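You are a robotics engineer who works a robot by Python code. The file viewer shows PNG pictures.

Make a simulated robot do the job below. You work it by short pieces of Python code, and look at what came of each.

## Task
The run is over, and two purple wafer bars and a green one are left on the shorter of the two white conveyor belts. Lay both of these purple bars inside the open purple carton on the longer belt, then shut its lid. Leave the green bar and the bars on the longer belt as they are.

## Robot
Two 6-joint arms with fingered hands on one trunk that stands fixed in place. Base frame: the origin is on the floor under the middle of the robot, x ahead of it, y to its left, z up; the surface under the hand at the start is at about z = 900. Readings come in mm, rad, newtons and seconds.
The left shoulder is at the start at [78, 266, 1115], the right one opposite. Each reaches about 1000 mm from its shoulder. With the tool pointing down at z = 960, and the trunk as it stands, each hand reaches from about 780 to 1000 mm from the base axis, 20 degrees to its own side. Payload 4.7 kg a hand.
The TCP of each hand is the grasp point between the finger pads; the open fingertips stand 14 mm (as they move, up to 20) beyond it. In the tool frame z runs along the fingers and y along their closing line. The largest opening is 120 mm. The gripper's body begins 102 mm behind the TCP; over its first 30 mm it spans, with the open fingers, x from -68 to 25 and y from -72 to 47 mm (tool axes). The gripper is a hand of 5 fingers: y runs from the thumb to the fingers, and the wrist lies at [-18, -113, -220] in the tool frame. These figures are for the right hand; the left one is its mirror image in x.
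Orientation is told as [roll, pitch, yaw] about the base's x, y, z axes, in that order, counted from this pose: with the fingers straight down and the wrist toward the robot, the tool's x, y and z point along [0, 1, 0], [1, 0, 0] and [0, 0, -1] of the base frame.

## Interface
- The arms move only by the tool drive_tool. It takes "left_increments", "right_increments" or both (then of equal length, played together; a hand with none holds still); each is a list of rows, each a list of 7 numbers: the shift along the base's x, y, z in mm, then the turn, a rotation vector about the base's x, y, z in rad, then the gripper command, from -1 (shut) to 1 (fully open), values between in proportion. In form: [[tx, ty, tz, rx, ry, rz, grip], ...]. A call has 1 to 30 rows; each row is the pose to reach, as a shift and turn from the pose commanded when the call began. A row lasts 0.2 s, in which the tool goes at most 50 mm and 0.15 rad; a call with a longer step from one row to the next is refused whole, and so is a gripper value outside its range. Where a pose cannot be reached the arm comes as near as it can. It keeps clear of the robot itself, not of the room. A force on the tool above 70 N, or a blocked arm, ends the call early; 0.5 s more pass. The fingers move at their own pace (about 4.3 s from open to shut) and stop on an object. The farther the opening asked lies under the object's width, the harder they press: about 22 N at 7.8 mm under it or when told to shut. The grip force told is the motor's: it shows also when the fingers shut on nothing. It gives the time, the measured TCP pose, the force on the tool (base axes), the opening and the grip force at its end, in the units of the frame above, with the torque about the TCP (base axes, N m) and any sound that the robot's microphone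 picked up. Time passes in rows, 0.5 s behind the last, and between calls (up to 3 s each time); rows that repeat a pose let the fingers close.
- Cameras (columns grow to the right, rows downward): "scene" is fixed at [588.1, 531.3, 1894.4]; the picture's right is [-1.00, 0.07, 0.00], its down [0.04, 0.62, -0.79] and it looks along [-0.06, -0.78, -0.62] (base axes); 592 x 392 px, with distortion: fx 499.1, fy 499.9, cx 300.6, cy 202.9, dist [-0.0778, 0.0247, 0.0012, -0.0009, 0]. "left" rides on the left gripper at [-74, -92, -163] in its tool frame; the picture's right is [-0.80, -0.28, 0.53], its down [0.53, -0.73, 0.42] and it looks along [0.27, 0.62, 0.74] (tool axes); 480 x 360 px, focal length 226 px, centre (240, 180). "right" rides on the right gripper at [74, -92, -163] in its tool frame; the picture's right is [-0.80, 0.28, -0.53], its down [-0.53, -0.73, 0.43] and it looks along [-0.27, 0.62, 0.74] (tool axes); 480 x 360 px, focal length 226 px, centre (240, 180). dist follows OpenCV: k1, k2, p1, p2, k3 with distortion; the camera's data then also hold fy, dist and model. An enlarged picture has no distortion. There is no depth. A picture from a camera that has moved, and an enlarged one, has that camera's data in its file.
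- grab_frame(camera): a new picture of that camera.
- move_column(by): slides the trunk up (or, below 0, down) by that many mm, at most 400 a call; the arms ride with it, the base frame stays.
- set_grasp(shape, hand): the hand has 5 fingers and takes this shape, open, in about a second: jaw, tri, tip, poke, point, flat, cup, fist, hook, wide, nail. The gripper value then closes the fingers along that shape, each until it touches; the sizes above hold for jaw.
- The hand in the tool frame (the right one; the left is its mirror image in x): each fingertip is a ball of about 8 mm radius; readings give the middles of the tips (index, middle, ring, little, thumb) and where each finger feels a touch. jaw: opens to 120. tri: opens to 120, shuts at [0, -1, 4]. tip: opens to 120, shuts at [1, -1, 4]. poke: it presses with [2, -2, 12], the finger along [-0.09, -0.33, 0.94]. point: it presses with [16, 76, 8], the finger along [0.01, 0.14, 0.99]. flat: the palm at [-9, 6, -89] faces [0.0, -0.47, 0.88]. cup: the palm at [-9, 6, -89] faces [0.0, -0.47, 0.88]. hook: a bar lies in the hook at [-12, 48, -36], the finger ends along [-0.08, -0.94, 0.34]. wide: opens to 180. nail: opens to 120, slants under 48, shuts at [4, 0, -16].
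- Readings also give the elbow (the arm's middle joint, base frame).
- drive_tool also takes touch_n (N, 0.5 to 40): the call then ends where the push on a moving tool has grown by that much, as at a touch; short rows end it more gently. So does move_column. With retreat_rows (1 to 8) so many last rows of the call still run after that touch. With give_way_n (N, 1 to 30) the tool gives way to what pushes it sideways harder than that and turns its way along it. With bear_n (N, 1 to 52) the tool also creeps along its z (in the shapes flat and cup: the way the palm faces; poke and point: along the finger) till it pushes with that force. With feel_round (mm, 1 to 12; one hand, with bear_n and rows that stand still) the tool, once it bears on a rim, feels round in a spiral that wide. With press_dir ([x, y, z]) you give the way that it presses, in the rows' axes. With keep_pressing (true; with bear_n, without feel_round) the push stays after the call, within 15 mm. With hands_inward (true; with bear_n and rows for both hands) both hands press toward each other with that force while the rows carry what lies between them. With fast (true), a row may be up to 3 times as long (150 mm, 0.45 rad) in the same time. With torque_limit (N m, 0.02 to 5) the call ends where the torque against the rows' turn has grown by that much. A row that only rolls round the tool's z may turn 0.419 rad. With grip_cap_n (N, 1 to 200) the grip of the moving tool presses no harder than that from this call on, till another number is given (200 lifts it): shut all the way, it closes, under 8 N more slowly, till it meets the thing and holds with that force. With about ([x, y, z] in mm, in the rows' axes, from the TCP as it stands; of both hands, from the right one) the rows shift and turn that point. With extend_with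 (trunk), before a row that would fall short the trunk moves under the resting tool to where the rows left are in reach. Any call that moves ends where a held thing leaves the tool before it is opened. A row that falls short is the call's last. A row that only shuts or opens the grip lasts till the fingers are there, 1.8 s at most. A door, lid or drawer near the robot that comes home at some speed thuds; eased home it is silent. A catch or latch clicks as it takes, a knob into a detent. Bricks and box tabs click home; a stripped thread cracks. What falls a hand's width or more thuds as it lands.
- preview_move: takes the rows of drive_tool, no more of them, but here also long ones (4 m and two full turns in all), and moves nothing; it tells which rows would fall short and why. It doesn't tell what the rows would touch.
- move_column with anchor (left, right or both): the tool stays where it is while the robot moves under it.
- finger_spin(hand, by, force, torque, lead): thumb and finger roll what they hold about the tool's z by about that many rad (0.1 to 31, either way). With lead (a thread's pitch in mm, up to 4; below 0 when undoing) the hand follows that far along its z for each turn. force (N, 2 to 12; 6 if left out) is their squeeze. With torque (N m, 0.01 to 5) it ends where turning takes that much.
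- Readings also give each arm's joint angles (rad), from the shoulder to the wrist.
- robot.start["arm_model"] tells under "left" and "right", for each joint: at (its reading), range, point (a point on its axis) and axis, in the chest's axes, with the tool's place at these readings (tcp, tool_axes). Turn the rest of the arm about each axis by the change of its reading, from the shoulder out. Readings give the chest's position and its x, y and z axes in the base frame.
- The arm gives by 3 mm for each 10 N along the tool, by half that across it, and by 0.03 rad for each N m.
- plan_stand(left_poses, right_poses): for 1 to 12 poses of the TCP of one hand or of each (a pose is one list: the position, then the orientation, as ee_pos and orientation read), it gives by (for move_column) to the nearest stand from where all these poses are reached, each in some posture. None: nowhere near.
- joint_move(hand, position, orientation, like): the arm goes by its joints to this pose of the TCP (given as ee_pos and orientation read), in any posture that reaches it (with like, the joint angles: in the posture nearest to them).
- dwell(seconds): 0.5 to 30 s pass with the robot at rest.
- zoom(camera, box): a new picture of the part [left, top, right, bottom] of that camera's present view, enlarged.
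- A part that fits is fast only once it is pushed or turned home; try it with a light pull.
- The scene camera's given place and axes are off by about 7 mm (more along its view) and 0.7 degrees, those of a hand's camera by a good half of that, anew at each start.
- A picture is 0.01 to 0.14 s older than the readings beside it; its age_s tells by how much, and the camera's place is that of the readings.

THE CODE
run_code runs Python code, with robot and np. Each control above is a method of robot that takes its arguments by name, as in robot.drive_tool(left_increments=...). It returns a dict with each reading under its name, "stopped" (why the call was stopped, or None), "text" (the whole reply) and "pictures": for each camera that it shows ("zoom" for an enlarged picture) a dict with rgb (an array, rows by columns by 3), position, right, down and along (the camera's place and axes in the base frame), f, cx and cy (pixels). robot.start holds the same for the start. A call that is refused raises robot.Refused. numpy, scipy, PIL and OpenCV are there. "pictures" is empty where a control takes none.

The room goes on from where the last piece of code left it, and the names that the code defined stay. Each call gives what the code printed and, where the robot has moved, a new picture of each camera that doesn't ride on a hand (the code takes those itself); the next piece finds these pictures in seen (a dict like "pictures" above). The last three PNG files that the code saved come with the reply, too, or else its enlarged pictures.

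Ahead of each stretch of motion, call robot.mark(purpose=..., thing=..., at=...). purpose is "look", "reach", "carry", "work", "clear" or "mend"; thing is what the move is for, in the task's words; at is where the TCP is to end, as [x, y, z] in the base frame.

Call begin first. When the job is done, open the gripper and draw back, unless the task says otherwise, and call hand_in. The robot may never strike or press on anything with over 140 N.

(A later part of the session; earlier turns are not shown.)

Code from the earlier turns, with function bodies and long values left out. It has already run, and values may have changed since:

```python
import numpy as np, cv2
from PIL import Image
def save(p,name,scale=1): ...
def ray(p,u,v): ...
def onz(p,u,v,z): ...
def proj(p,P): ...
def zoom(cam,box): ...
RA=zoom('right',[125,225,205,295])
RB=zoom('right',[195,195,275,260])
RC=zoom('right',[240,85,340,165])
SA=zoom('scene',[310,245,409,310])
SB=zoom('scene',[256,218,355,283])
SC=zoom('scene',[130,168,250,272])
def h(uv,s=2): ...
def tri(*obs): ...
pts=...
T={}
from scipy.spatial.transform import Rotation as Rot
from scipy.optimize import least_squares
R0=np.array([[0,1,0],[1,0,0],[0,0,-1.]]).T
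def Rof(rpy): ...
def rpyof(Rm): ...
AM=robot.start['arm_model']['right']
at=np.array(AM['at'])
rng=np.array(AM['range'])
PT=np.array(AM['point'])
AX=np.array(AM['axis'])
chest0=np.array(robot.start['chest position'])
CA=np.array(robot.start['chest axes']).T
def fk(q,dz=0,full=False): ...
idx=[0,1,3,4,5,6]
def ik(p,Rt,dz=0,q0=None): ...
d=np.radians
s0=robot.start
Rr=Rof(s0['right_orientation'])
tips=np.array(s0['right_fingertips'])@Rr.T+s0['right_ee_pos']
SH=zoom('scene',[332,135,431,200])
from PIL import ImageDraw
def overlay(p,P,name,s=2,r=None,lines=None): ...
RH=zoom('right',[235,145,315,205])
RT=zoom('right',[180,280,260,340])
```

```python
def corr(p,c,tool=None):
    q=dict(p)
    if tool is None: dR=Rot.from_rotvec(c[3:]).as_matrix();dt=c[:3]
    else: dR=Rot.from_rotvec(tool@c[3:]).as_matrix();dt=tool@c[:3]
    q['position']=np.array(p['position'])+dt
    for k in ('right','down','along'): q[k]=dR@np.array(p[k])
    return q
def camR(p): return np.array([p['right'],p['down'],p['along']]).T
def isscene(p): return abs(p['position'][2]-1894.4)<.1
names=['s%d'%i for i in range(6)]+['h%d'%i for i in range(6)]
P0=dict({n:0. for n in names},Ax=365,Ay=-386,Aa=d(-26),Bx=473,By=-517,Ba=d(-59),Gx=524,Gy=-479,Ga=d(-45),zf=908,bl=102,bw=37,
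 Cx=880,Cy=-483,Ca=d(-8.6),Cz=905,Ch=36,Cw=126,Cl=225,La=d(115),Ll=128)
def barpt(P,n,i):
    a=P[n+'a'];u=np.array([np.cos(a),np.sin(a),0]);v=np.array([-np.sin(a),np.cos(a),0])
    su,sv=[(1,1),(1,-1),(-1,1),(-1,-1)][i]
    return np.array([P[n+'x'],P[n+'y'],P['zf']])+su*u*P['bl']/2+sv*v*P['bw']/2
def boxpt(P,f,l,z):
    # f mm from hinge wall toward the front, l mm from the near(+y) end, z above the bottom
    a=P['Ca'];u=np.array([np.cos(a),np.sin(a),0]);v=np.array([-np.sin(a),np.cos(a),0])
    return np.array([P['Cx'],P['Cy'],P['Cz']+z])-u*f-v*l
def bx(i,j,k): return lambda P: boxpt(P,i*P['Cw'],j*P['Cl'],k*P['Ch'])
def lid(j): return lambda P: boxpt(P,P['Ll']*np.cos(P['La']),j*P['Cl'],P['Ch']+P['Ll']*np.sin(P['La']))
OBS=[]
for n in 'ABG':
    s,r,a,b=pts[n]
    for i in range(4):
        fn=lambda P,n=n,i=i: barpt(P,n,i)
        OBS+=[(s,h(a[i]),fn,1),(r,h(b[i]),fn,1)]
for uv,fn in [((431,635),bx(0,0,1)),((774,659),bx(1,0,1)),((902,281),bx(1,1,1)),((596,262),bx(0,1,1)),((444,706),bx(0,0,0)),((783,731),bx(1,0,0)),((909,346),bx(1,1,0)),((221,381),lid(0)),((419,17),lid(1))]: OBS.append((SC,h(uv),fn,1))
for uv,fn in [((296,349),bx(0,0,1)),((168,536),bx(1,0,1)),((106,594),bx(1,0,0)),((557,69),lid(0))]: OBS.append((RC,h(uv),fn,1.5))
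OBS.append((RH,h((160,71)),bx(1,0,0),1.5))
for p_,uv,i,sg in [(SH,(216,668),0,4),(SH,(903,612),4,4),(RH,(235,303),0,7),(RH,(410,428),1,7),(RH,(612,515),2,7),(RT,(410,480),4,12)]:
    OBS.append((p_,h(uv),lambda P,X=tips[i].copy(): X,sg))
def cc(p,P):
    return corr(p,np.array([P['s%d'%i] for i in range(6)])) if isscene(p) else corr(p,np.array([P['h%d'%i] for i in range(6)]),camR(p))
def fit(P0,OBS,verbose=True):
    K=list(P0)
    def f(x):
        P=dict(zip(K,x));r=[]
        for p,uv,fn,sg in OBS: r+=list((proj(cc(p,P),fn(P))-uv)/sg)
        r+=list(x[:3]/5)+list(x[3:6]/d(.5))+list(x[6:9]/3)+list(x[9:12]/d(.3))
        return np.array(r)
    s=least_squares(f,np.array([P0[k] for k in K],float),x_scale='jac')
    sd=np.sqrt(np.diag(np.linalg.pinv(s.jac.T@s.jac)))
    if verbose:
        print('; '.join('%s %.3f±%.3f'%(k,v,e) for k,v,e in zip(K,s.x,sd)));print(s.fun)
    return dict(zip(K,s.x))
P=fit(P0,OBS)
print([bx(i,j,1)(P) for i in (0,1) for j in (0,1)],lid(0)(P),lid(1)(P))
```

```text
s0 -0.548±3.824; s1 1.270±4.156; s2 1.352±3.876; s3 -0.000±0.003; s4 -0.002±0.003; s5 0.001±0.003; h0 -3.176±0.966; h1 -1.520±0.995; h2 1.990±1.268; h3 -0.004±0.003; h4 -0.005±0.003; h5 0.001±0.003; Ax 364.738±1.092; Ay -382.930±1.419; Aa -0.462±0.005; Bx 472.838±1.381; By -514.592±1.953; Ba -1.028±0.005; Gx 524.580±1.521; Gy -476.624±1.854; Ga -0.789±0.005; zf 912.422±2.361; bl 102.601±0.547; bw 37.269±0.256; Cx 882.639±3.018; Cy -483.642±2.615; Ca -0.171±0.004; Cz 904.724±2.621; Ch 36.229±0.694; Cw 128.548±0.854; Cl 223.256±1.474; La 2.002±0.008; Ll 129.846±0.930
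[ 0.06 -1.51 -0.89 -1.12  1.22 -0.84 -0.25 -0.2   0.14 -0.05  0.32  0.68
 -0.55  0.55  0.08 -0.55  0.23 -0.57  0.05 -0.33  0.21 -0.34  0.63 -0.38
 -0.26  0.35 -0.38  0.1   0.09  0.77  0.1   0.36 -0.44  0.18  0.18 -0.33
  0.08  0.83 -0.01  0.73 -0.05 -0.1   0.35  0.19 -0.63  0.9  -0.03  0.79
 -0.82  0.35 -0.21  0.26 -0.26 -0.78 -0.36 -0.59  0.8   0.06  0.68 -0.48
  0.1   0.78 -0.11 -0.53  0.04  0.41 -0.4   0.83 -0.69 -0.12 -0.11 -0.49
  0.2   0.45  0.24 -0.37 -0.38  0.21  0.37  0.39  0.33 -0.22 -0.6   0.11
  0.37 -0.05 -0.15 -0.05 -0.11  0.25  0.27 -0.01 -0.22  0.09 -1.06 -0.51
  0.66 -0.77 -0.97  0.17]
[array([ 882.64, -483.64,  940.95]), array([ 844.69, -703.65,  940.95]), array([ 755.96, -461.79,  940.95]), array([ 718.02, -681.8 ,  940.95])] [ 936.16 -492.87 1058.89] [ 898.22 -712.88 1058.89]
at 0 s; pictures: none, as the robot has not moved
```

```python
S=cc(robot.start['pictures']['scene'],P)
SP=zoom('scene',[400,292,549,391]);save(SP,'SP.png',2)
SQ=zoom('scene',[380,0,592,230]);save(SQ,'SQ.png',2)
print(onz(S,432,366,0),onz(S,452,380,0))
def jac(q):
    p,Rt=fk(q);J=[]
    for i in idx:
        q2=q.copy();q2[i]+=1e-5;p2,R2=fk(q2);J.append(np.r_[p2-p,200*Rot.from_matrix(R2@Rt.T).as_rotvec()]/1e-5)
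    return np.array(J).T
def cond(q):
    J=jac(q);return np.sign(np.linalg.det(J))*np.linalg.svd(J)[1][-1]
print(cond(at))
for dz in (100,150,200):
    q=at.copy();print('dz',dz)
    for n,p_,y in [('A',[365,-383,925],63.6),('Aup',[365,-383,985],63.6),('B',[473,-515,925],31),('Bup',[473,-515,985],31),('m',[640,-550,1000],10),('C',[800,-600,1000],-10),('C',[800,-630,927],-10),('C',[800,-630,927],30),('C',[805,-550,927],40),('C',[805,-550,927],60)]:
        q,e=ik(np.array(p_),Rof([0,0,d(y)]),dz,q);print(n,y,q,round(e,1),round(cond(q),1),fk(q,dz,True)[2][3])
```

```text
[ -73.12 -675.92    0.  ] [-140.45 -600.43    0.  ]
7.836747805917912
dz 100
A 63.6 [-0.16  1.45  0.    2.37  1.65 -0.95 -0.46] 0.0 -43.8 [  69.35 -689.87 1160.04]
Aup 63.6 [-0.31  1.92  0.    2.38  2.02 -0.53 -0.65] 2.1 -0.0 [  99.94 -669.32 1350.57]
B 31 [-0.14  1.5   0.    2.03  1.54 -0.84 -0.16] 0.0 -53.3 [  75.78 -691.8  1179.1 ]
Bup 31 [-0.26  1.81  0.    2.04  1.82 -0.6  -0.22] 0.0 -14.3 [  88.5  -681.9  1309.11]
m 10 [ 0.47  1.12  0.    1.68  1.15 -1.42  0.08] 0.0 -89.8 [ 241.23 -635.31 1075.8 ]
C -10 [ 0.89  0.84  0.    1.05  0.67 -1.41  0.03] 0.0 -84.0 [ 390.7  -534.7  1091.21]
C -10 [ 0.83  0.83  0.    0.92  0.69 -1.24 -0.06] 0.0 -73.0 [ 380.94 -534.14 1069.68]
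C 30 [ 1.16  0.85  0.    0.17  1.06 -1.25 -1.2 ] 6.1 0.0 [ 437.58 -507.29 1182.37]
C 40 [ 1.27  0.77  0.    0.03  1.03 -1.31 -1.34] 5.3 12.8 [ 464.26 -468.81 1206.23]
C 60 [ 1.21  0.77  0.    0.17  1.07 -1.47 -1.57] 18.5 0.0 [ 457.77 -476.49 1184.11]
dz 150
A 63.6 [-0.17  1.24  0.    2.33  1.52 -1.1  -0.5 ] 0.0 -60.5 [  55.37 -669.   1122.35]
Aup 63.6 [-0.17  1.5   0.    2.38  1.68 -0.91 -0.46] 0.0 -39.4 [  71.88 -692.01 1231.34]
B 31 [-0.13  1.32  0.    2.    1.42 -0.92 -0.21] 0.0 -68.0 [  70.46 -679.87 1157.53]
Bup 31 [-0.15  1.53  0.    2.04  1.57 -0.82 -0.16] 0.0 -49.0 [  76.88 -692.79 1245.51]
m 10 [ 0.41  1.06  0.    1.67  1.1  -1.36  0.05] 0.0 -95.9 [ 231.1  -626.52 1095.13]
C -10 [ 0.83  0.81  0.    1.04  0.66 -1.33  0.02] 0.0 -83.4 [ 382.12 -530.45 1115.5 ]
C -10 [ 0.8   0.79  0.    0.86  0.69 -1.15 -0.09] 0.0 -68.5 [ 377.41 -525.95 1099.81]
C 30 [ 1.1   0.82  0.    0.17  1.1  -1.18 -1.23] 10.6 -0.0 [ 434.36 -504.84 1203.69]
C 40 [ 1.2   0.74  0.    0.03  1.07 -1.24 -1.38] 0.8 12.9 [ 462.27 -466.95 1226.85]
C 60 [ 1.14  0.74  0.    0.17  1.1  -1.4  -1.6 ] 22.8 -0.0 [ 454.51 -474.4  1206.09]
dz 200
A 63.6 [-0.19  1.06  0.    2.27  1.41 -1.19 -0.6 ] 0.0 -72.3 [  39.66 -638.21 1105.76]
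Aup 63.6 [-0.17  1.28  0.    2.34  1.54 -1.07 -0.49] 0.0 -57.6 [  58.37 -674.21 1187.92]
B 31 [-0.12  1.18  0.    1.95  1.33 -0.97 -0.28] 0.0 -72.9 [  65.15 -660.02 1148.43]
Bup 31 [-0.13  1.36  0.    2.01  1.44 -0.91 -0.19] 0.0 -66.1 [  71.53 -683.02 1220.71]
m 10 [ 0.36  1.    0.    1.64  1.04 -1.3   0.  ] 0.0 -96.9 [ 222.34 -614.22 1114.73]
C -10 [ 0.78  0.78  0.    1.    0.65 -1.24  0.  ] 0.0 -80.6 [ 375.58 -523.43 1143.01]
C -10 [ 0.78  0.75  0.    0.77  0.69 -1.05 -0.14] 0.0 -60.6 [ 377.82 -515.02 1134.76]
C 30 [ 1.03  0.79  0.    0.17  1.14 -1.1  -1.27] 17.2 -0.0 [ 429.83 -501.07 1225.36]
C 40 [ 1.08  0.71  0.    0.17  1.11 -1.2  -1.35] 4.6 0.0 [ 448.86 -471.47 1225.34]
C 60 [ 1.08  0.71  0.    0.17  1.12 -1.32 -1.64] 29.1 -0.0 [ 449.87 -471.26 1228.51]
at 0 s; pictures: SP.png, SQ.png
```

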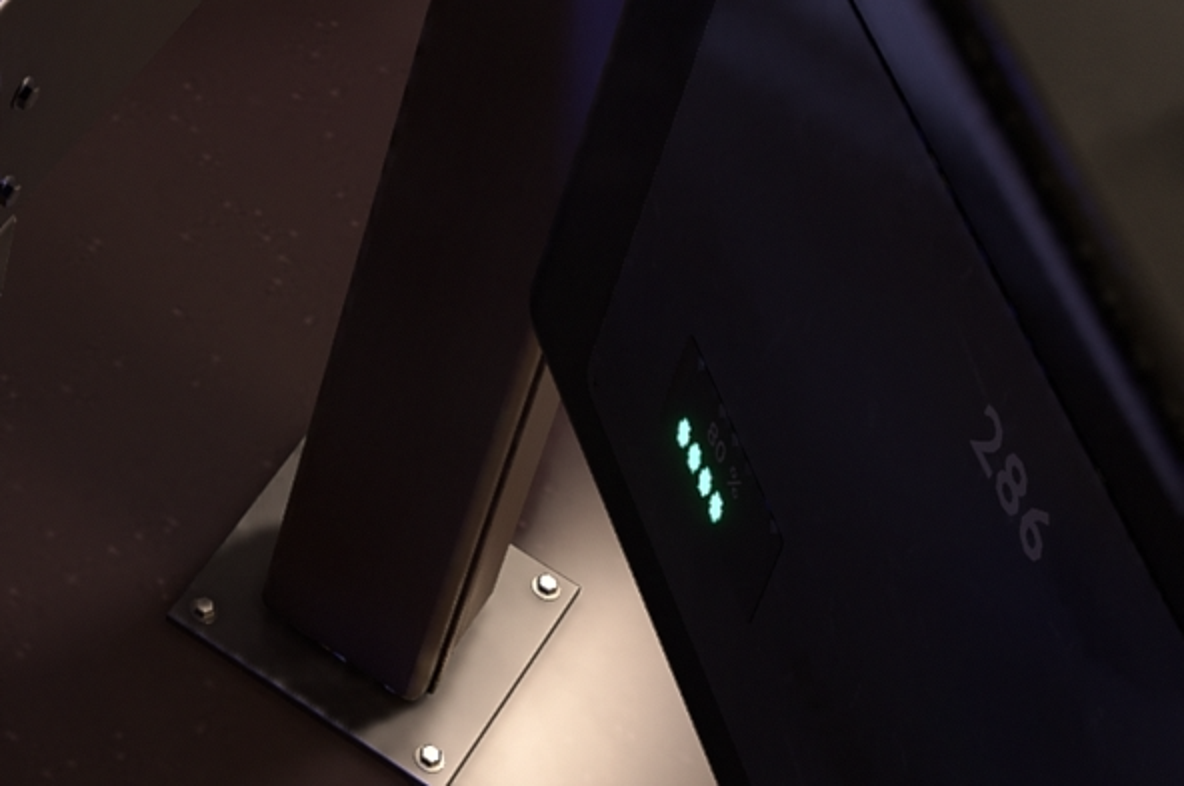

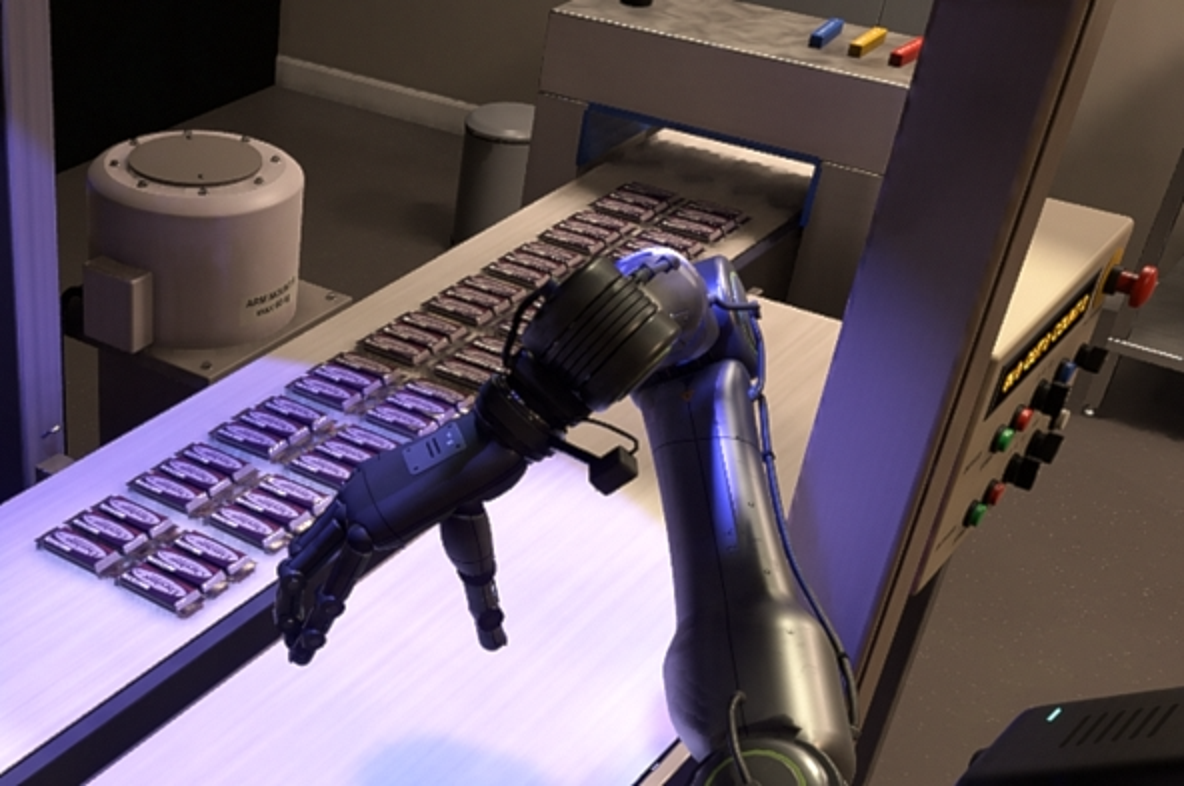

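```python
SPc=cc(SP,P);SQc=cc(SQ,P)
post=[onz(SPc,*h(uv),12) for uv in [(262,603),(418,705)]];print(post)
ex=post[1]-post[0];ey=np.array([-ex[1],ex[0],0]);post+= [post[1]+ey,post[0]+ey];print(post)
J=fk(at,0,True)[2]
overlay(SQc,J+[s0['right_elbow']],'SQ.png',r=50,lines=[[X+[0,0,z] for z in range(800,1700,100)] for X in post])
def rowsto(p0,R_0,p1,R_1,g,n):
    rv=Rot.from_matrix(R_1@R_0.T).as_rotvec()
    return [list((np.array(p1)-p0)*t)+list(rv*t)+[g] for t in np.linspace(0,1,n+1)[1:]]
p0=np.array(s0['right_ee_pos'])
print(robot.preview_move(right_increments=rowsto(p0,Rr,[365,-383,860],Rof([0,0,d(63.6)]),0,12))['text'])
print(robot.plan_stand(right_poses=[[365,-383,925,0,0,d(63.6)],[365,-383,990,0,0,d(63.6)],[473,-515,925,0,0,d(31)],[473,-515,990,0,0,d(31)],[800,-630,927,0,0,d(-10)]])['text'])
```

```text
[array([ -68.05, -648.7 ,   12.  ]), array([-135.55, -580.27,   12.  ])]
[array([ -68.05, -648.7 ,   12.  ]), array([-135.55, -580.27,   12.  ]), array([-203.98, -647.77,   12.  ]), array([-136.48, -716.2 ,   12.  ])]
right hand would fall short: row 1, 2, 3, 4, 5, 6, 7, 8, 9, 10, 11, 12 (row 1: the arm can't take that pose from this posture; short by 27.0 mm and 0.087 rad; another posture of the arm reaches the last pose; with extend_with the robot looks for a place from which the rows are in reach)
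right fingertips at the last pose, as now bent (base frame): [[387.0, -319.0, 856.0], [405.0, -328.0, 855.0], [424.0, -336.0, 860.0], [439.0, -346.0, 882.0], [333.0, -445.0, 857.0]]
by: None
at 0 s; pictures: scene, SQ.png
```

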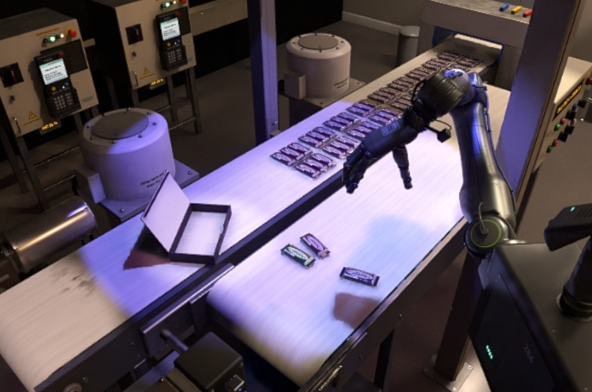

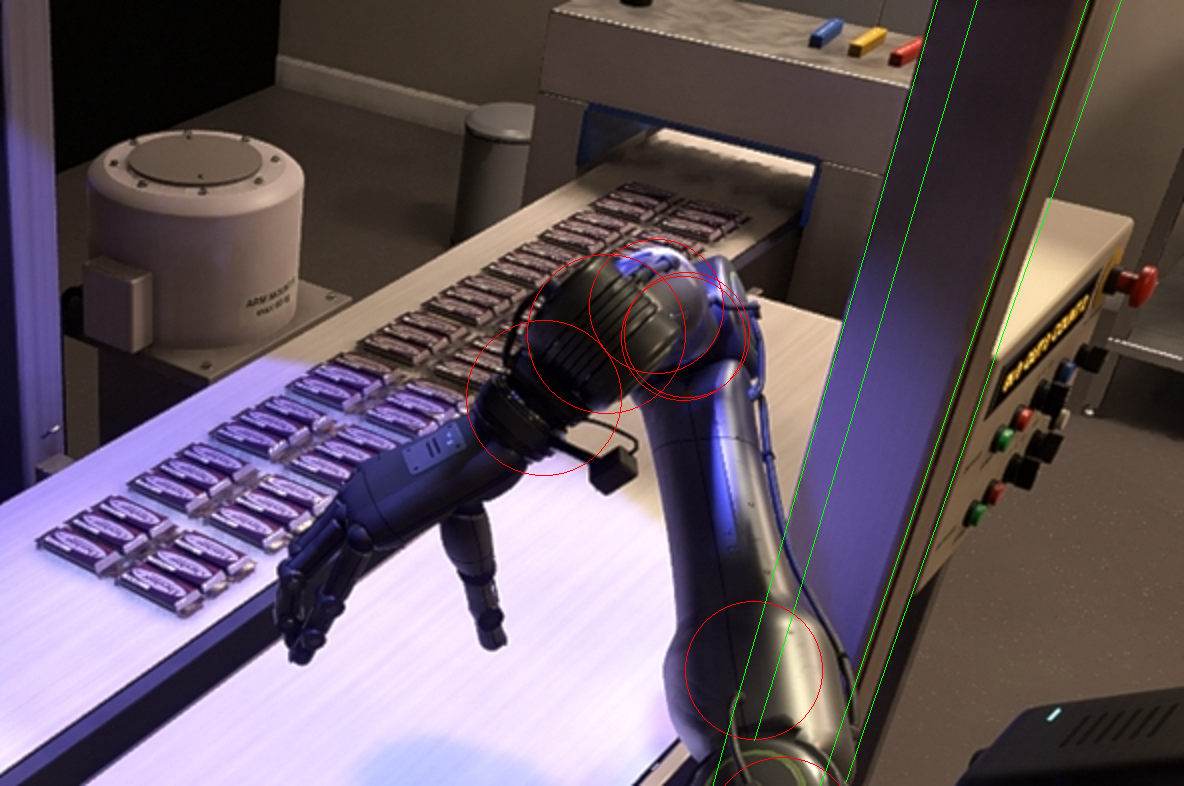

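```python
for ps in [[365,-383,925,0,0,d(63.6)],[365,-383,990,0,0,d(63.6)],[473,-515,925,0,0,d(31)],[473,-515,990,0,0,d(31)],[640,-550,1000,0,0,d(10)],[800,-630,927,0,0,d(-10)],[800,-630,990,0,0,d(-10)],[810,-530,927,0,0,d(-10)],[800,-630,927,0,0,d(-40)],[810,-530,927,0,0,d(-40)],[810,-530,927,0,0,d(20)]]:
    print(np.array(ps),robot.plan_stand(right_poses=[[float(x) for x in ps]])['text'])
```

```text
[ 365.   -383.    925.      0.      0.      1.11] by: 100.0
[ 365.   -383.    990.      0.      0.      1.11] by: 200.0
[ 473.   -515.    925.      0.      0.      0.54] by: 100.0
[ 473.   -515.    990.      0.      0.      0.54] by: 100.0
[ 640.   -550.   1000.      0.      0.      0.17] by: 0.0
[ 800.   -630.    927.      0.      0.     -0.17] by: 0.0
[ 800.   -630.    990.      0.      0.     -0.17] by: 0.0
[ 810.   -530.    927.      0.      0.     -0.17] by: 0.0
[ 800.  -630.   927.     0.     0.    -0.7] by: 0.0
[ 810.  -530.   927.     0.     0.    -0.7] by: 0.0
[ 810.   -530.    927.      0.      0.      0.35] by: 0.0
at 0 s; pictures: scene
```

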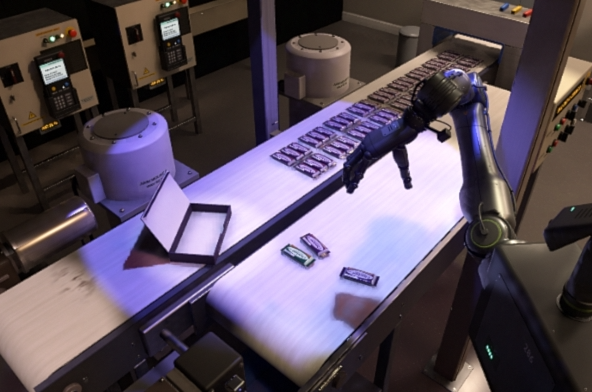

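```python
C1=boxpt(P,P['Cw']/2,P['Cl']/2+48,0);C2=boxpt(P,P['Cw']/2,P['Cl']/2-48,0);print(C1,C2)
for dz in (130,150,170):
    print(dz,[robot.plan_stand(right_poses=[[float(x) for x in (ps[0],ps[1],ps[2]-dz,0,0,d(ps[3]))]])['text'] for ps in [[365,-383,925,63.6],[365,-383,990,63.6],[473,-515,990,31],[C1[0],C1[1],927,-50],[C2[0],C2[1],927,-50]]])
dz=150
qg,e=ik(np.array([365,-383,1000]),Rof([0,0,d(63.6)]),dz,[-0.17,1.5,0,2.38,1.68,-0.91,-0.46]);print(qg,e,cond(qg))
for t in np.linspace(0,1,9):
    q=at+(qg-at)*t;p_,R_,J=fk(q,dz,True);print(p_,np.degrees(rpyof(R_)),J[3],J[5])
```

```text
[ 792.17 -630.02  904.72] [ 808.49 -535.42  904.72]
130 ['by: 0.0', 'by: 0.0', 'by: 0.0', 'by: -100.0', 'by: -100.0']
150 ['by: 0.0', 'by: 0.0', 'by: 0.0', 'by: -100.0', 'by: -100.0']
170 ['by: 0.0', 'by: 0.0', 'by: 0.0', 'by: -100.0', 'by: -100.0']
[-0.18  1.59  0.    2.38  1.73 -0.84 -0.47] 3.19654464311322e-13 -31.900973378964906
[ 338.64 -379.75 1362.48] [ 0.   -0.03  0.06] [  60.33 -649.73 1453.58] [ 225.09 -397.72 1582.66]
[ 361.89 -379.34 1323.03] [-1.68  3.73  9.92] [  83.24 -656.02 1440.96] [ 266.47 -407.58 1550.6 ]
[ 379.93 -379.68 1279.75] [-1.9   6.61 19.57] [ 101.64 -662.83 1422.83] [ 301.19 -418.83 1512.04]
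[ 392.3  -380.42 1233.63] [-1.15  8.27 28.91] [ 114.46 -669.83 1400.22] [ 328.24 -431.09 1468.19]
[ 398.7  -381.23 1185.78] [ 0.03  8.57 37.7 ] [ 120.87 -676.63 1374.37] [ 346.84 -443.97 1420.43]
[ 399.   -381.91 1137.34] [ 1.1   7.59 45.71] [ 120.29 -682.81 1346.68] [ 356.46 -457.01 1370.23]
[ 393.29 -382.38 1089.49] [ 1.61  5.58 52.72] [ 112.49 -687.93 1318.61] [ 356.86 -469.76 1319.1 ]
[ 381.82 -382.68 1043.36] [ 1.28  2.91 58.68] [  97.52 -691.53 1291.65] [ 348.08 -481.75 1268.6 ]
[ 365. -383. 1000.] [-0.   0.  63.6] [  75.76 -693.16 1267.27] [ 330.43 -492.54 1220.21]
at 0 s; pictures: scene
```

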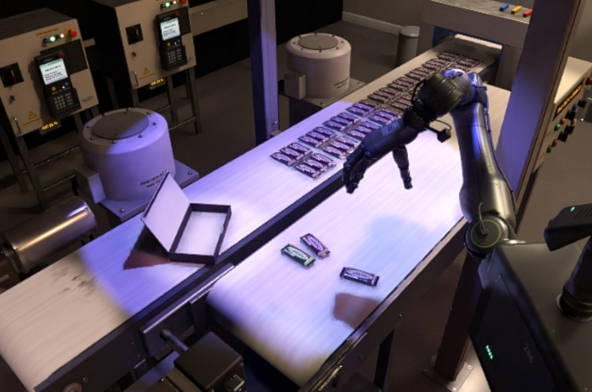

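```python
for nm,C in (('C1',C1),('C2',C2)):
  for yw in (-10,-30,-50,-70,-100):
    print(nm,yw,[robot.plan_stand(right_poses=[[float(x) for x in (C[0],C[1],927-dz,0,0,d(yw))]])['text'][4:] for dz in (0,50,75,100,125,150,200)])
for dz in (100,150,200):
    print(dz,robot.preview_move(right_increments=rowsto(p0,Rr,[C1[0],C1[1],927-dz],Rof([0,0,d(-50)]),0,1))['text'].split('\n')[0])
```

```text
C1 -10 ['0.0', '0.0', '0.0', '0.0', '-100.0', '-100.0', '-100.0']
C1 -30 ['0.0', '0.0', '0.0', '0.0', '-100.0', '-100.0', '-100.0']
C1 -50 ['0.0', '0.0', '0.0', '0.0', '-100.0', '-100.0', '-100.0']
C1 -70 ['0.0', '0.0', '0.0', '0.0', '-100.0', '-100.0', '-100.0']
C1 -100 ['None', 'None', 'None', 'None', 'None', 'None', 'None']
C2 -10 ['0.0', '0.0', '0.0', '0.0', '-100.0', '-100.0', '-100.0']
C2 -30 ['0.0', '0.0', '0.0', '0.0', '-100.0', '-100.0', '-100.0']
C2 -50 ['0.0', '0.0', '0.0', '0.0', '-100.0', '-100.0', '-100.0']
C2 -70 ['0.0', '0.0', '0.0', '0.0', '-100.0', '-100.0', '-100.0']
C2 -100 ['None', 'None', 'None', 'None', 'None', 'None', 'None']
100 right hand would fall short: row 1 (row 1: the arm can't take that pose from this posture; short by 617.0 mm and 0.838 rad; another posture of the arm reaches the last pose; with extend_with the robot looks for a place from which the rows are in reach)
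150 right hand would fall short: row 1 (row 1: the arm can't take that pose from this posture; short by 662.0 mm and 0.855 rad; another posture of the arm reaches the last pose; with extend_with the robot looks for a place from which the rows are in reach)
200 right hand would fall short: row 1 (row 1: the arm can't take that pose from this posture; short by 695.0 mm and 0.873 rad; another posture of the arm reaches the last pose; with extend_with the robot looks for a place from which the rows are in reach)
at 0 s; pictures: scene
```

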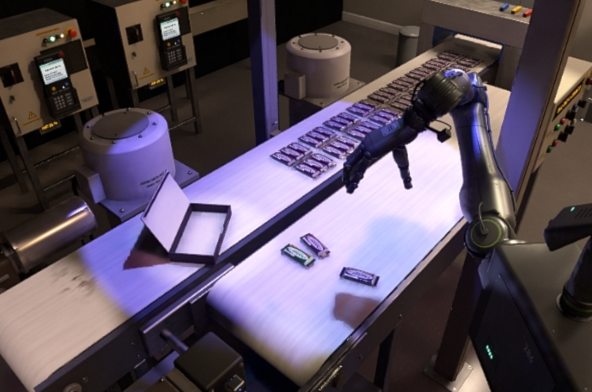

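```python
def show(r):
    global last
    last=r
    print('stopped:',r['stopped'])
    print('\n'.join(l for l in r['text'].split('\n') if not l.startswith('left_') and not l.startswith('chest axes')))
robot.mark(purpose='reach',thing='the nearer purple wafer bar',at=[365,-383,1000])
r=robot.move_column(by=150);print(r['stopped'],r['right_ee_pos'],r['right_contact_force'],r['left_contact_force'])
if r['stopped'] is None:
    r=robot.set_grasp(shape='tri',hand='right');print(r['right_fingertips'])
    r=robot.joint_move(hand='right',position=[365,-383,1000],orientation=[0,0,float(d(63.5))],like=[float(x) for x in qg]);show(r)
    R1=robot.grab_frame(camera='right')['pictures']['right']
    overlay(cc(R1,P),[barpt(P,n,i) for n in 'ABG' for i in range(4)],'R1.png')
```

```text
None [342.1, -381.1, 1361.7] [-0.5, -0.3, 0.0] [-0.7, 0.7, -0.2]
[[10.7, 68.2, 4.3], [-10.1, 68.1, 5.0], [-29.6, -8.8, -62.9], [-44.0, -10.9, -65.7], [-0.1, -69.4, 2.1]]
stopped: None
time: 8.8
right_ee_pos: [364.4, -382.6, 1000.8]
right_orientation: [0.005, -0.003, 1.109]
right_contact_force: [-0.3, 0.5, -0.5]
right_ft_torque: [0.05, 0.02, 0.0]
right_grip_width: 118.6
right_grasp_force: 0.0
right_shape: tri
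right_fingertips: [[10.7, 68.2, 4.3], [-10.1, 68.1, 5.0], [-30.0, -8.1, -66.4], [-43.2, -10.6, -73.7], [-0.1, -69.4, 2.1]]
right_joint angles: [-0.192, 1.602, 0.0, 2.389, 1.74, -0.82, -0.461]
right_elbow: [74.1, -694.2, 1273.7]
trunk travel left (down, up): [-740.0, 200.0]
chest position: [2.0, -0.7, 1264.2]
at 9 s; pictures: scene, R1.png
```

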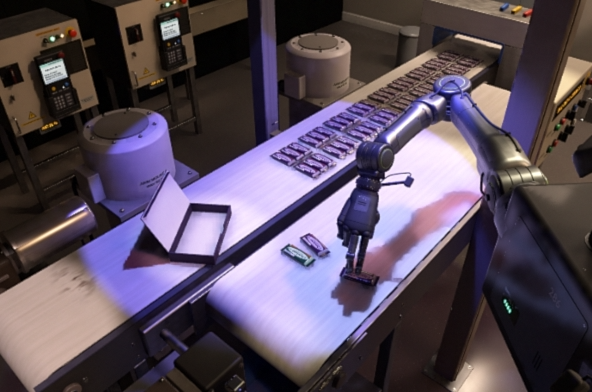

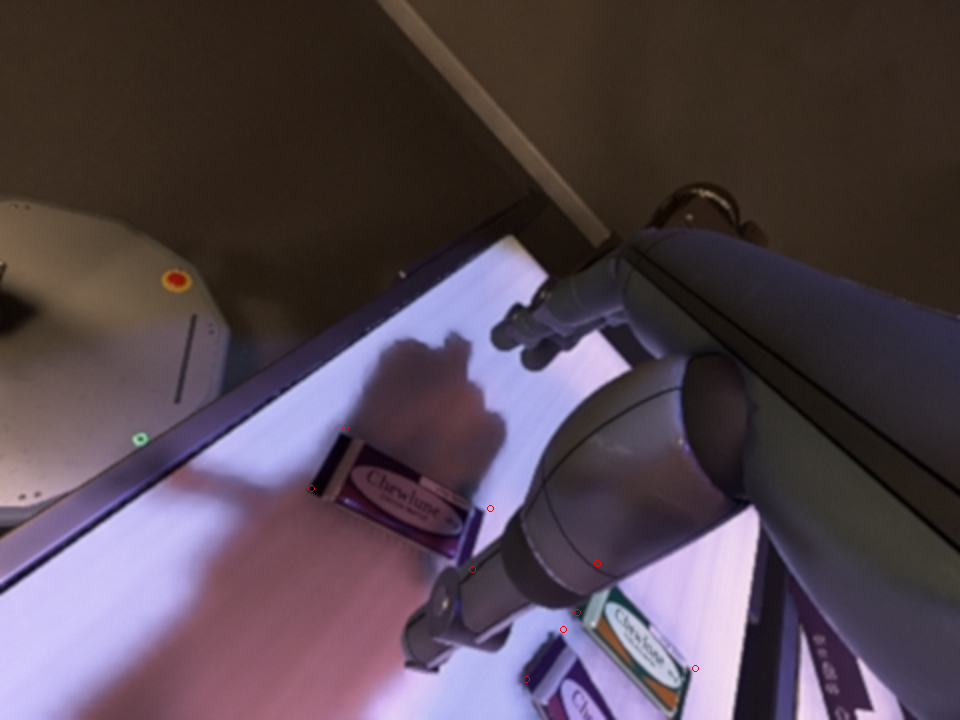

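```python
RA2=zoom('right',[145,208,255,290]);RB2=zoom('right',[255,285,355,359])
for n,q in dict(RA2=RA2,RB2=RB2).items(): overlay(cc(q,P),[barpt(P,m,i) for m in 'ABG' for i in range(4)],n+'.png')
def tipsof(r): return np.array(r['right_fingertips'])@Rof(r['right_orientation']).T+r['right_ee_pos']
tips2=tipsof(last)
SH2=zoom('scene',[305,228,404,293]);overlay(cc(SH2,P),tips2,'SH2.png',r=8)
```

```text
at 9 s; pictures: RA2.png, RB2.png, SH2.png
```

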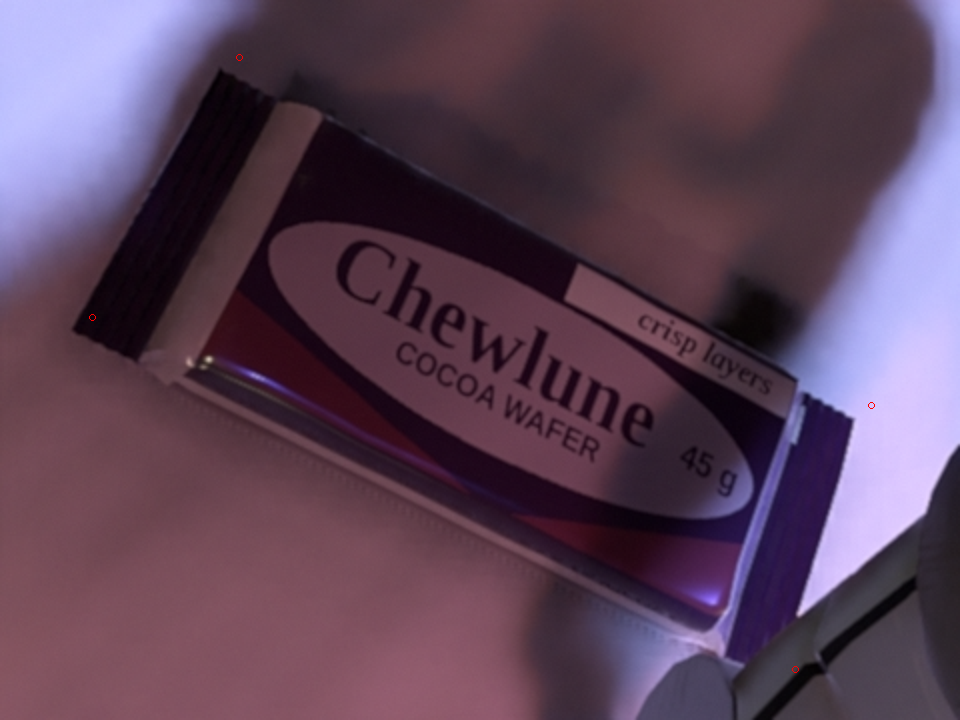

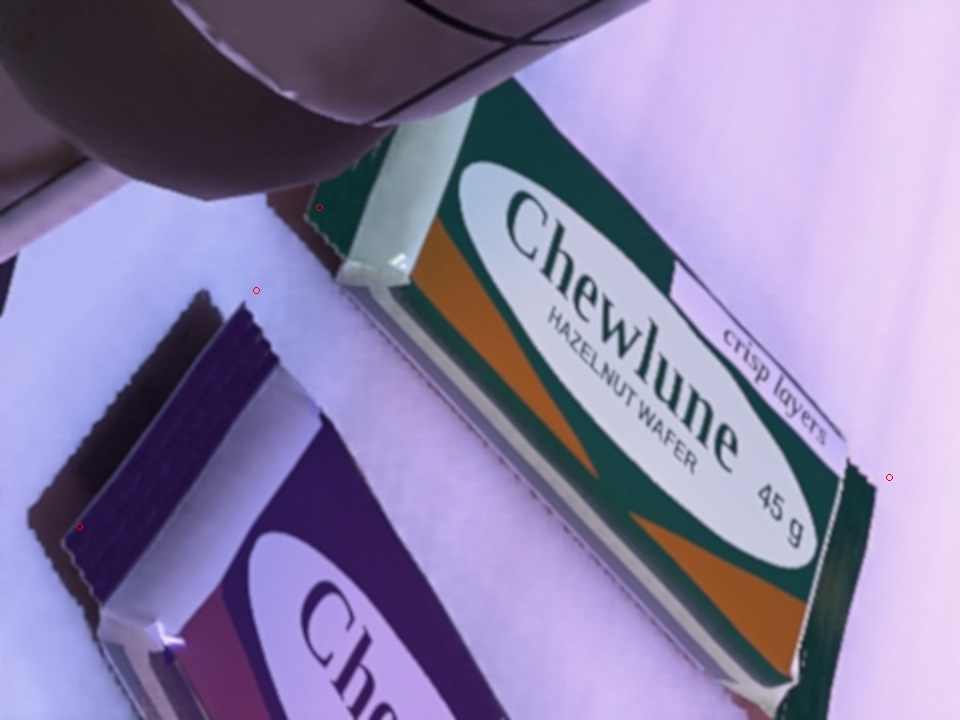

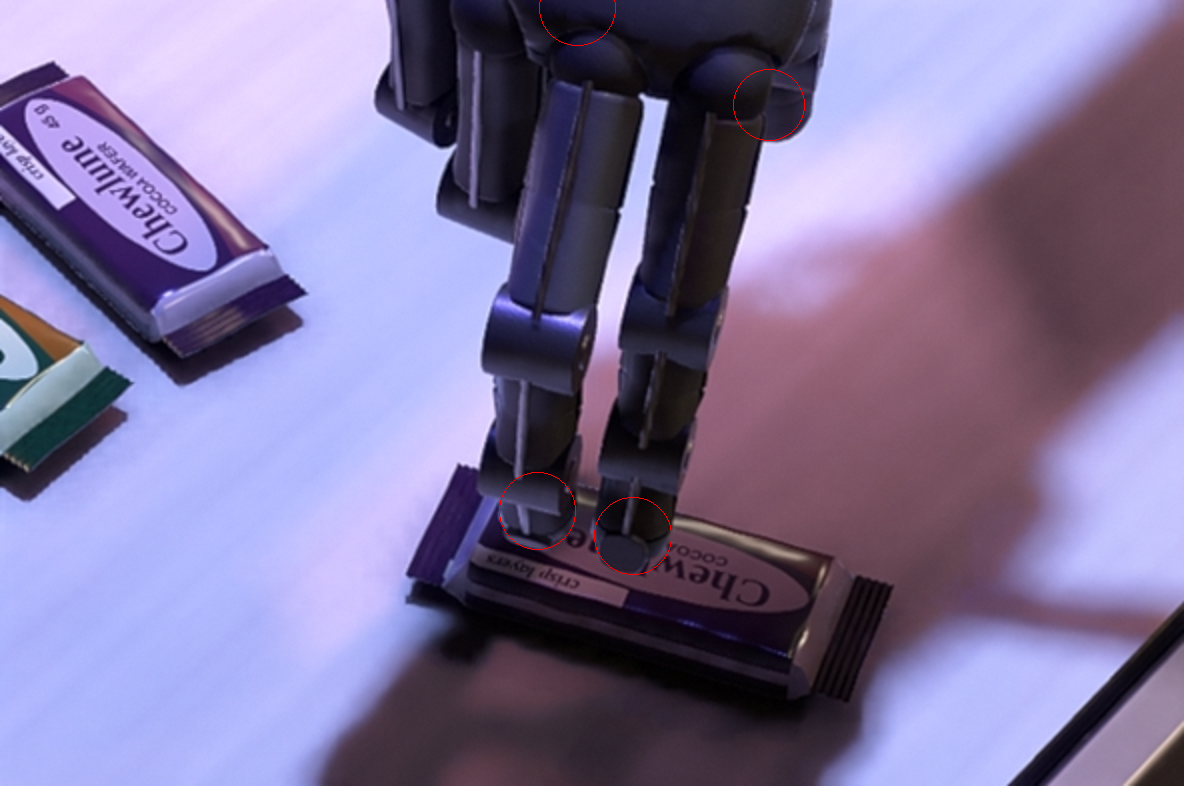

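```python
def B_(n,i): return lambda P: barpt(P,n,i)
for p_,uv,fn in [(RA2,(853,419),B_('A',0)),(RA2,(220,68),B_('A',2)),(RA2,(73,330),B_('A',3)),(RB2,(243,303),B_('B',2)),(RB2,(62,542),B_('B',3)),(RB2,(304,217),B_('G',3)),(RB2,(877,487),B_('G',0))]: OBS.append((p_,h(uv),fn,1.5))
for uv,i in [((634,536),0),((538,511),1),((773,103),4)]: OBS.append((SH2,h(uv),lambda P,X=tips2[i].copy(): X,2))
P=fit(P,OBS)
for uvs in [[(SA,(562,402)),(RA,(440,277)),(RA2,(578,264))],[(SA,(568,385)),(RA,(456,302)),(RA2,(565,301))]]:
    print(tri(*[(cc(p_,P),h(uv)) for p_,uv in uvs]))
```

```text
s0 -1.032±3.471; s1 2.216±3.015; s2 1.297±3.180; s3 -0.000±0.002; s4 -0.001±0.002; s5 0.003±0.003; h0 -2.147±0.737; h1 -1.161±0.805; h2 2.815±0.740; h3 -0.006±0.002; h4 -0.007±0.002; h5 -0.001±0.003; Ax 364.295±0.350; Ay -384.798±0.365; Aa -0.461±0.004; Bx 473.025±0.670; By -516.665±0.681; Ba -1.027±0.004; Gx 524.794±0.692; Gy -478.353±0.754; Ga -0.788±0.004; zf 910.049±0.739; bl 102.890±0.314; bw 37.357±0.183; Cx 883.820±1.602; Cy -484.980±1.858; Ca -0.169±0.004; Cz 901.722±1.124; Ch 36.306±0.679; Cw 128.871±0.679; Cl 224.045±1.118; La 2.004±0.007; Ll 130.133±0.764
[ 0.18 -1.59 -0.77 -0.68  1.41 -0.86 -0.29  0.19  0.24  0.17  0.51  1.06
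 -0.38  0.83  0.09 -0.31  0.18 -0.83  0.1  -0.39  0.19 -0.51  0.5  -0.49
 -0.43  0.25 -0.3   0.03 -0.05  0.77  0.03  0.21 -0.44  0.06  0.13 -0.57
  0.09  0.78 -0.18  0.5  -0.06 -0.03  0.18  0.1  -0.62  1.03 -0.32  0.69
 -0.76  0.39 -0.16  0.37 -0.26 -0.75 -0.33 -0.65  0.8   0.07  0.68 -0.38
  0.06  0.78 -0.07 -0.4   0.05  0.45 -0.26  0.67 -0.65 -0.02 -0.04 -0.49
  0.4   0.37  0.33 -0.37 -0.13  0.06  0.6   0.41 -0.16 -0.93 -1.05 -0.53
 -0.03 -0.63 -0.95 -0.31  1.21 -0.91  0.63  0.09  0.16  0.07 -0.61  0.19
 -0.14 -0.13  0.14  0.46 -0.44  0.35 -0.13 -0.3   0.   -0.35 -0.77  0.39
 -0.21  0.44  0.26 -0.02 -0.1   0.3  -0.72 -0.39  0.94 -1.16 -1.26 -0.23]
(array([ 373.15, -371.31,  916.5 ]), [0.1, 0.2, 0.2])
(array([ 370.82, -376.21,  916.52]), [0.3, 0.2, 0.1])
at 9 s; pictures: none, as the robot has not moved
```

```python
from scipy.interpolate import PchipInterpolator
G=lambda w: float(np.clip(w/60-1,-1,1))
def cur(): return np.array(last['right_ee_pos'],float),Rof(last['right_orientation'])
def mkrows(poses,base=None):
    p0,R_0=base if base is not None else cur()
    return [[float(x) for x in np.r_[np.array(p)-p0,Rot.from_matrix(Rm@R_0.T).as_rotvec(),g]] for p,Rm,g in poses]
def ease(n): 
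    t=np.linspace(0,1,n+1)[1:];return .5*t+.5*(t*t*(3-2*t))
def line(p1,R_1,g,n,base=None):
    p0,R_0=base if base is not None else cur();rv=Rot.from_matrix(R_1@R_0.T).as_rotvec()
    return [(p0+(np.array(p1)-p0)*t,Rot.from_rotvec(rv*t).as_matrix()@R_0,g) for t in ease(n)]
Y=lambda deg: Rof([0,0,d(deg)])
yA=np.degrees(P['Aa'])+90
robot.mark(purpose='reach',thing='the nearer purple wafer bar',at=[P['Ax'],P['Ay'],926])
r=robot.drive_tool(right_increments=mkrows(line([P['Ax'],P['Ay'],926],Y(yA),G(52),12)),grip_cap_n=8);show(r)
print(tipsof(r))
R1=robot.grab_frame(camera='right')['pictures']['right'];save(R1,'R1.png',2)
SH2=zoom('scene',[305,235,404,300]);overlay(cc(SH2,P),tipsof(r),'SH2.png',r=8)
```

```text
stopped: None
time: 11.6
right_ee_pos: [364.9, -385.1, 925.9]
right_orientation: [-0.005, 0.001, 1.108]
right_contact_force: [1.0, 0.0, -0.2]
right_ft_torque: [0.0, -0.01, 0.0]
right_grip_width: 52.4
right_grasp_force: 0.1
right_shape: tri
right_fingertips: [[9.8, 33.9, 5.9], [-9.2, 34.5, 4.6], [-29.6, -9.1, -66.1], [-43.2, -10.6, -73.7], [0.3, -34.7, 2.3]]
right_joint angles: [-0.18, 1.253, 0.0, 2.34, 1.513, -1.077, -0.497]
right_elbow: [55.2, -672.7, 1127.7]
right joints allow a turn about the tool's z of: [0.524, -1.047]
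trunk travel left (down, up): [-740.0, 200.0]
chest position: [2.0, -0.7, 1264.2]
[[ 371.29 -350.41  919.92]
 [ 388.55 -358.35  921.31]
 [ 387.06 -406.25  992.16]
 [ 398.53 -413.64  999.83]
 [ 349.15 -416.02  923.63]]
at 12 s; pictures: scene, R1.png, SH2.png
```

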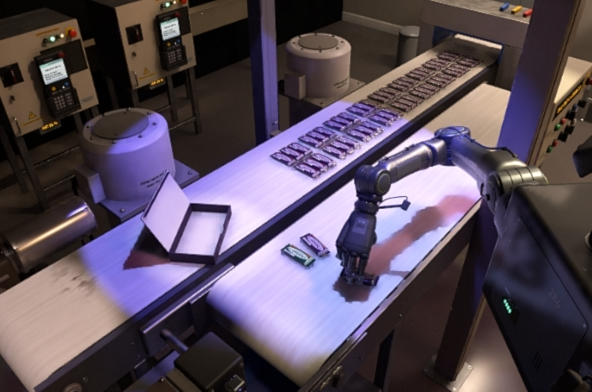

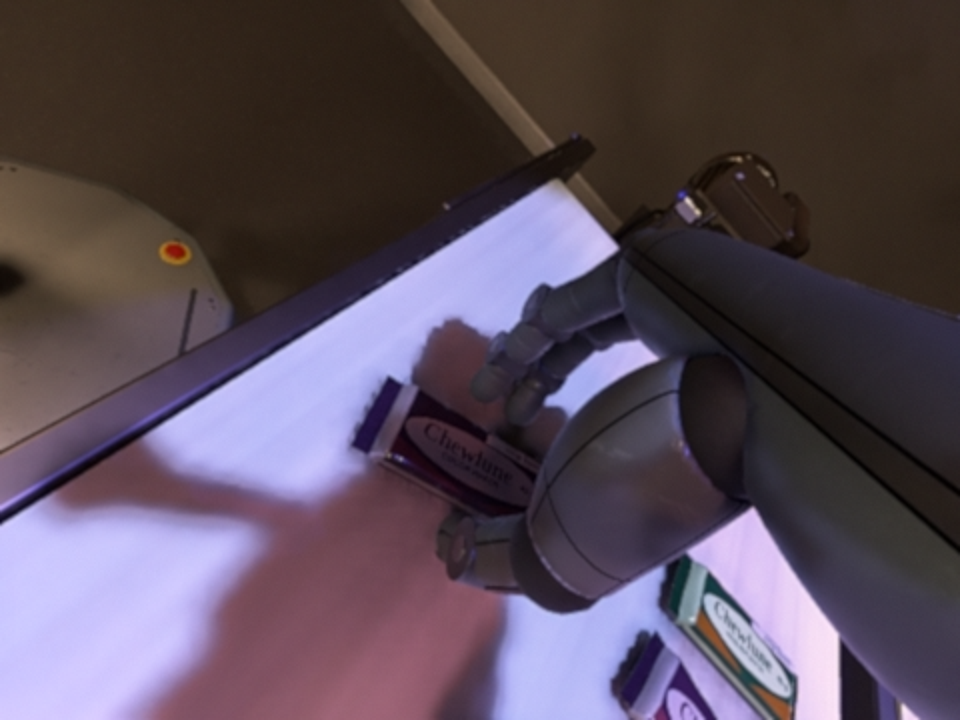

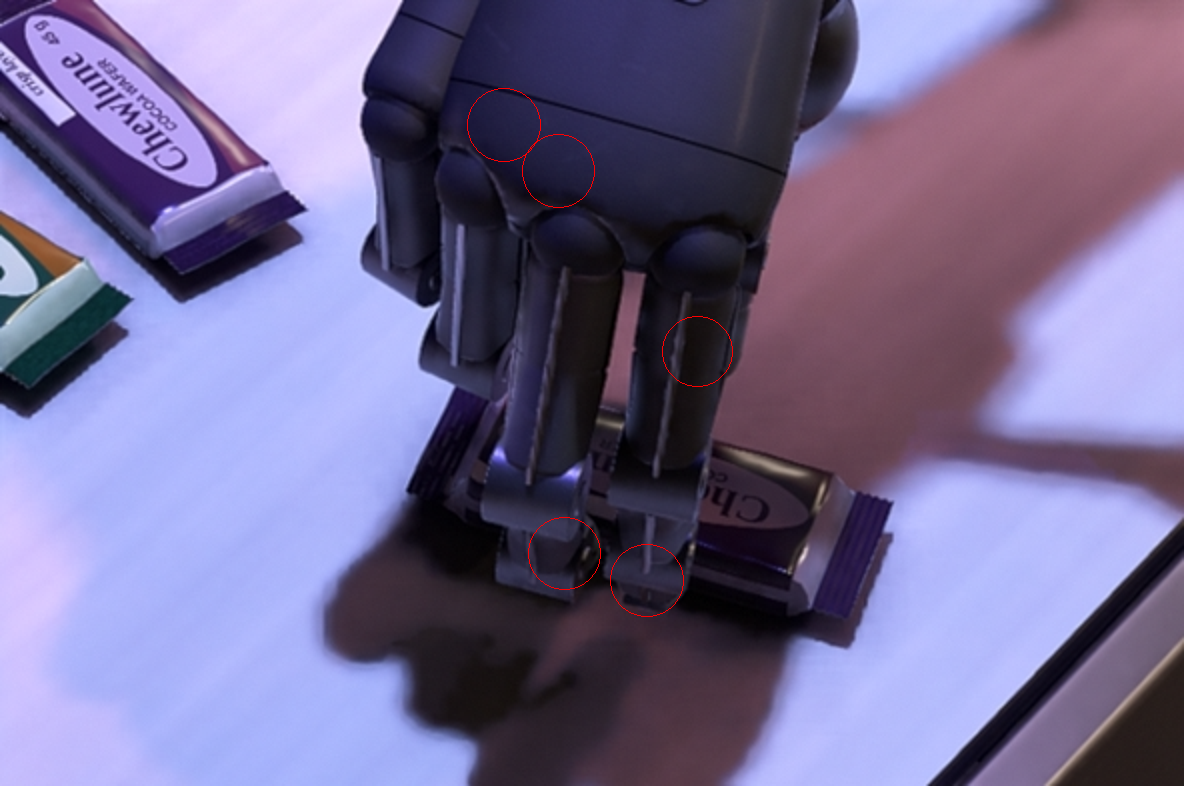

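```python
TX=Rot.from_rotvec([-0.035,0,0]).as_matrix()
YG=lambda deg: Y(deg)@TX
robot.mark(purpose='reach',thing='the nearer purple wafer bar',at=[P['Ax'],P['Ay'],916])
base=(np.array([P['Ax'],P['Ay'],926]),Y(yA))
ps=[([P['Ax'],P['Ay'],z],YG(yA),G(52)) for z in (922.5,919.5,917.5,916.5,915.5,914.5,913.5)]
r=robot.drive_tool(right_increments=mkrows(ps,base),touch_n=2);show(r);print(tipsof(r))
```

```text
stopped: stopped in row 7 (right hand): the force on the tool changed by as much as was asked; the commanded pose now lies on the row's line, as far along as the tool got
time: 13.5
right_ee_pos: [364.7, -385.5, 915.3]
right_orientation: [-0.003, -0.033, 1.109]
right_contact_force: [0.5, 0.5, 0.7]
right_ft_torque: [-0.03, 0.01, 0.07]
right_grip_width: 52.4
right_grasp_force: 0.0
right_shape: tri
right_fingertips: [[9.8, 33.9, 5.9], [-9.2, 34.5, 4.6], [-29.6, -9.1, -66.1], [-43.2, -10.6, -73.7], [0.3, -34.7, 2.3]]
right_joint angles: [-0.208, 1.232, 0.0, 2.316, 1.527, -1.044, -0.553]
right_elbow: [44.2, -669.0, 1119.4]
right joints allow a turn about the tool's z of: [0.524, -1.047]
trunk travel left (down, up): [-741.0, 199.0]
chest position: [1.9, -0.7, 1264.1]
stopped in row 7 (right hand): the force on the tool changed by as much as was asked; the commanded pose now lies on the row's line, as far along as the tool got
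[[ 371.13 -350.63  910.49]
 [ 388.38 -358.6   911.87]
 [ 386.   -408.7   981.15]
 [ 397.37 -416.31  988.74]
 [ 349.02 -416.35  911.86]]
at 14 s; pictures: scene
```

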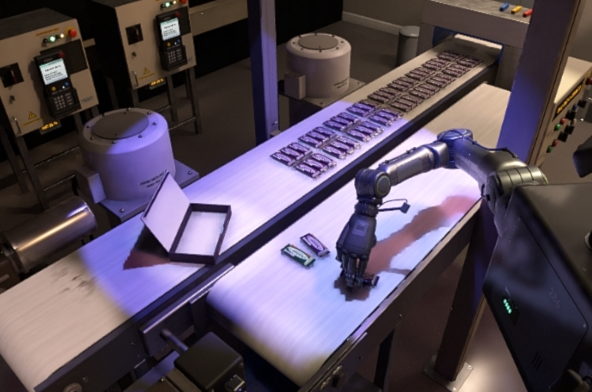

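```python
robot.mark(purpose='reach',thing='the nearer purple wafer bar',at=[P['Ax'],P['Ay'],916])
r=robot.drive_tool(right_increments=[[0,0,0.8,0,0,0,-1]]*2,grip_cap_n=8);show(r);print(tipsof(r))
RG=zoom('right',[165,165,305,300]);overlay(cc(RG,P),[barpt(P,'A',i) for i in range(4)],'RG.png')
```

```text
stopped: None
time: 15.6
right_ee_pos: [364.6, -385.9, 915.4]
right_orientation: [-0.003, -0.033, 1.109]
right_contact_force: [0.2, 0.4, 0.0]
right_ft_torque: [-0.01, -0.01, -0.01]
right_grip_width: 33.9
right_grasp_force: 8.0
right_shape: tri
right_fingertips: [[9.5, 23.0, 5.1], [-10.0, 24.1, 4.8], [-28.7, -8.1, -73.7], [-42.7, -7.5, -81.6], [-0.2, -27.2, 3.3]]
right_touch: [[10.7, 17.5, 3.8], [-9.9, 16.2, 4.0], -, -, [-0.1, -20.3, 3.4]]
right_joint angles: [-0.209, 1.236, 0.0, 2.316, 1.529, -1.04, -0.555]
right_elbow: [43.9, -669.3, 1125.5]
right joints allow a turn about the tool's z of: [0.524, -1.047]
trunk travel left (down, up): [-741.0, 199.0]
chest position: [1.9, -0.7, 1264.1]
[[ 366.43 -360.94  911.03]
 [ 384.37 -368.66  911.43]
 [ 385.4  -408.02  988.88]
 [ 398.07 -413.94  996.84]
 [ 352.72 -410.23  911.2 ]]
at 16 s; pictures: scene, RG.png
```

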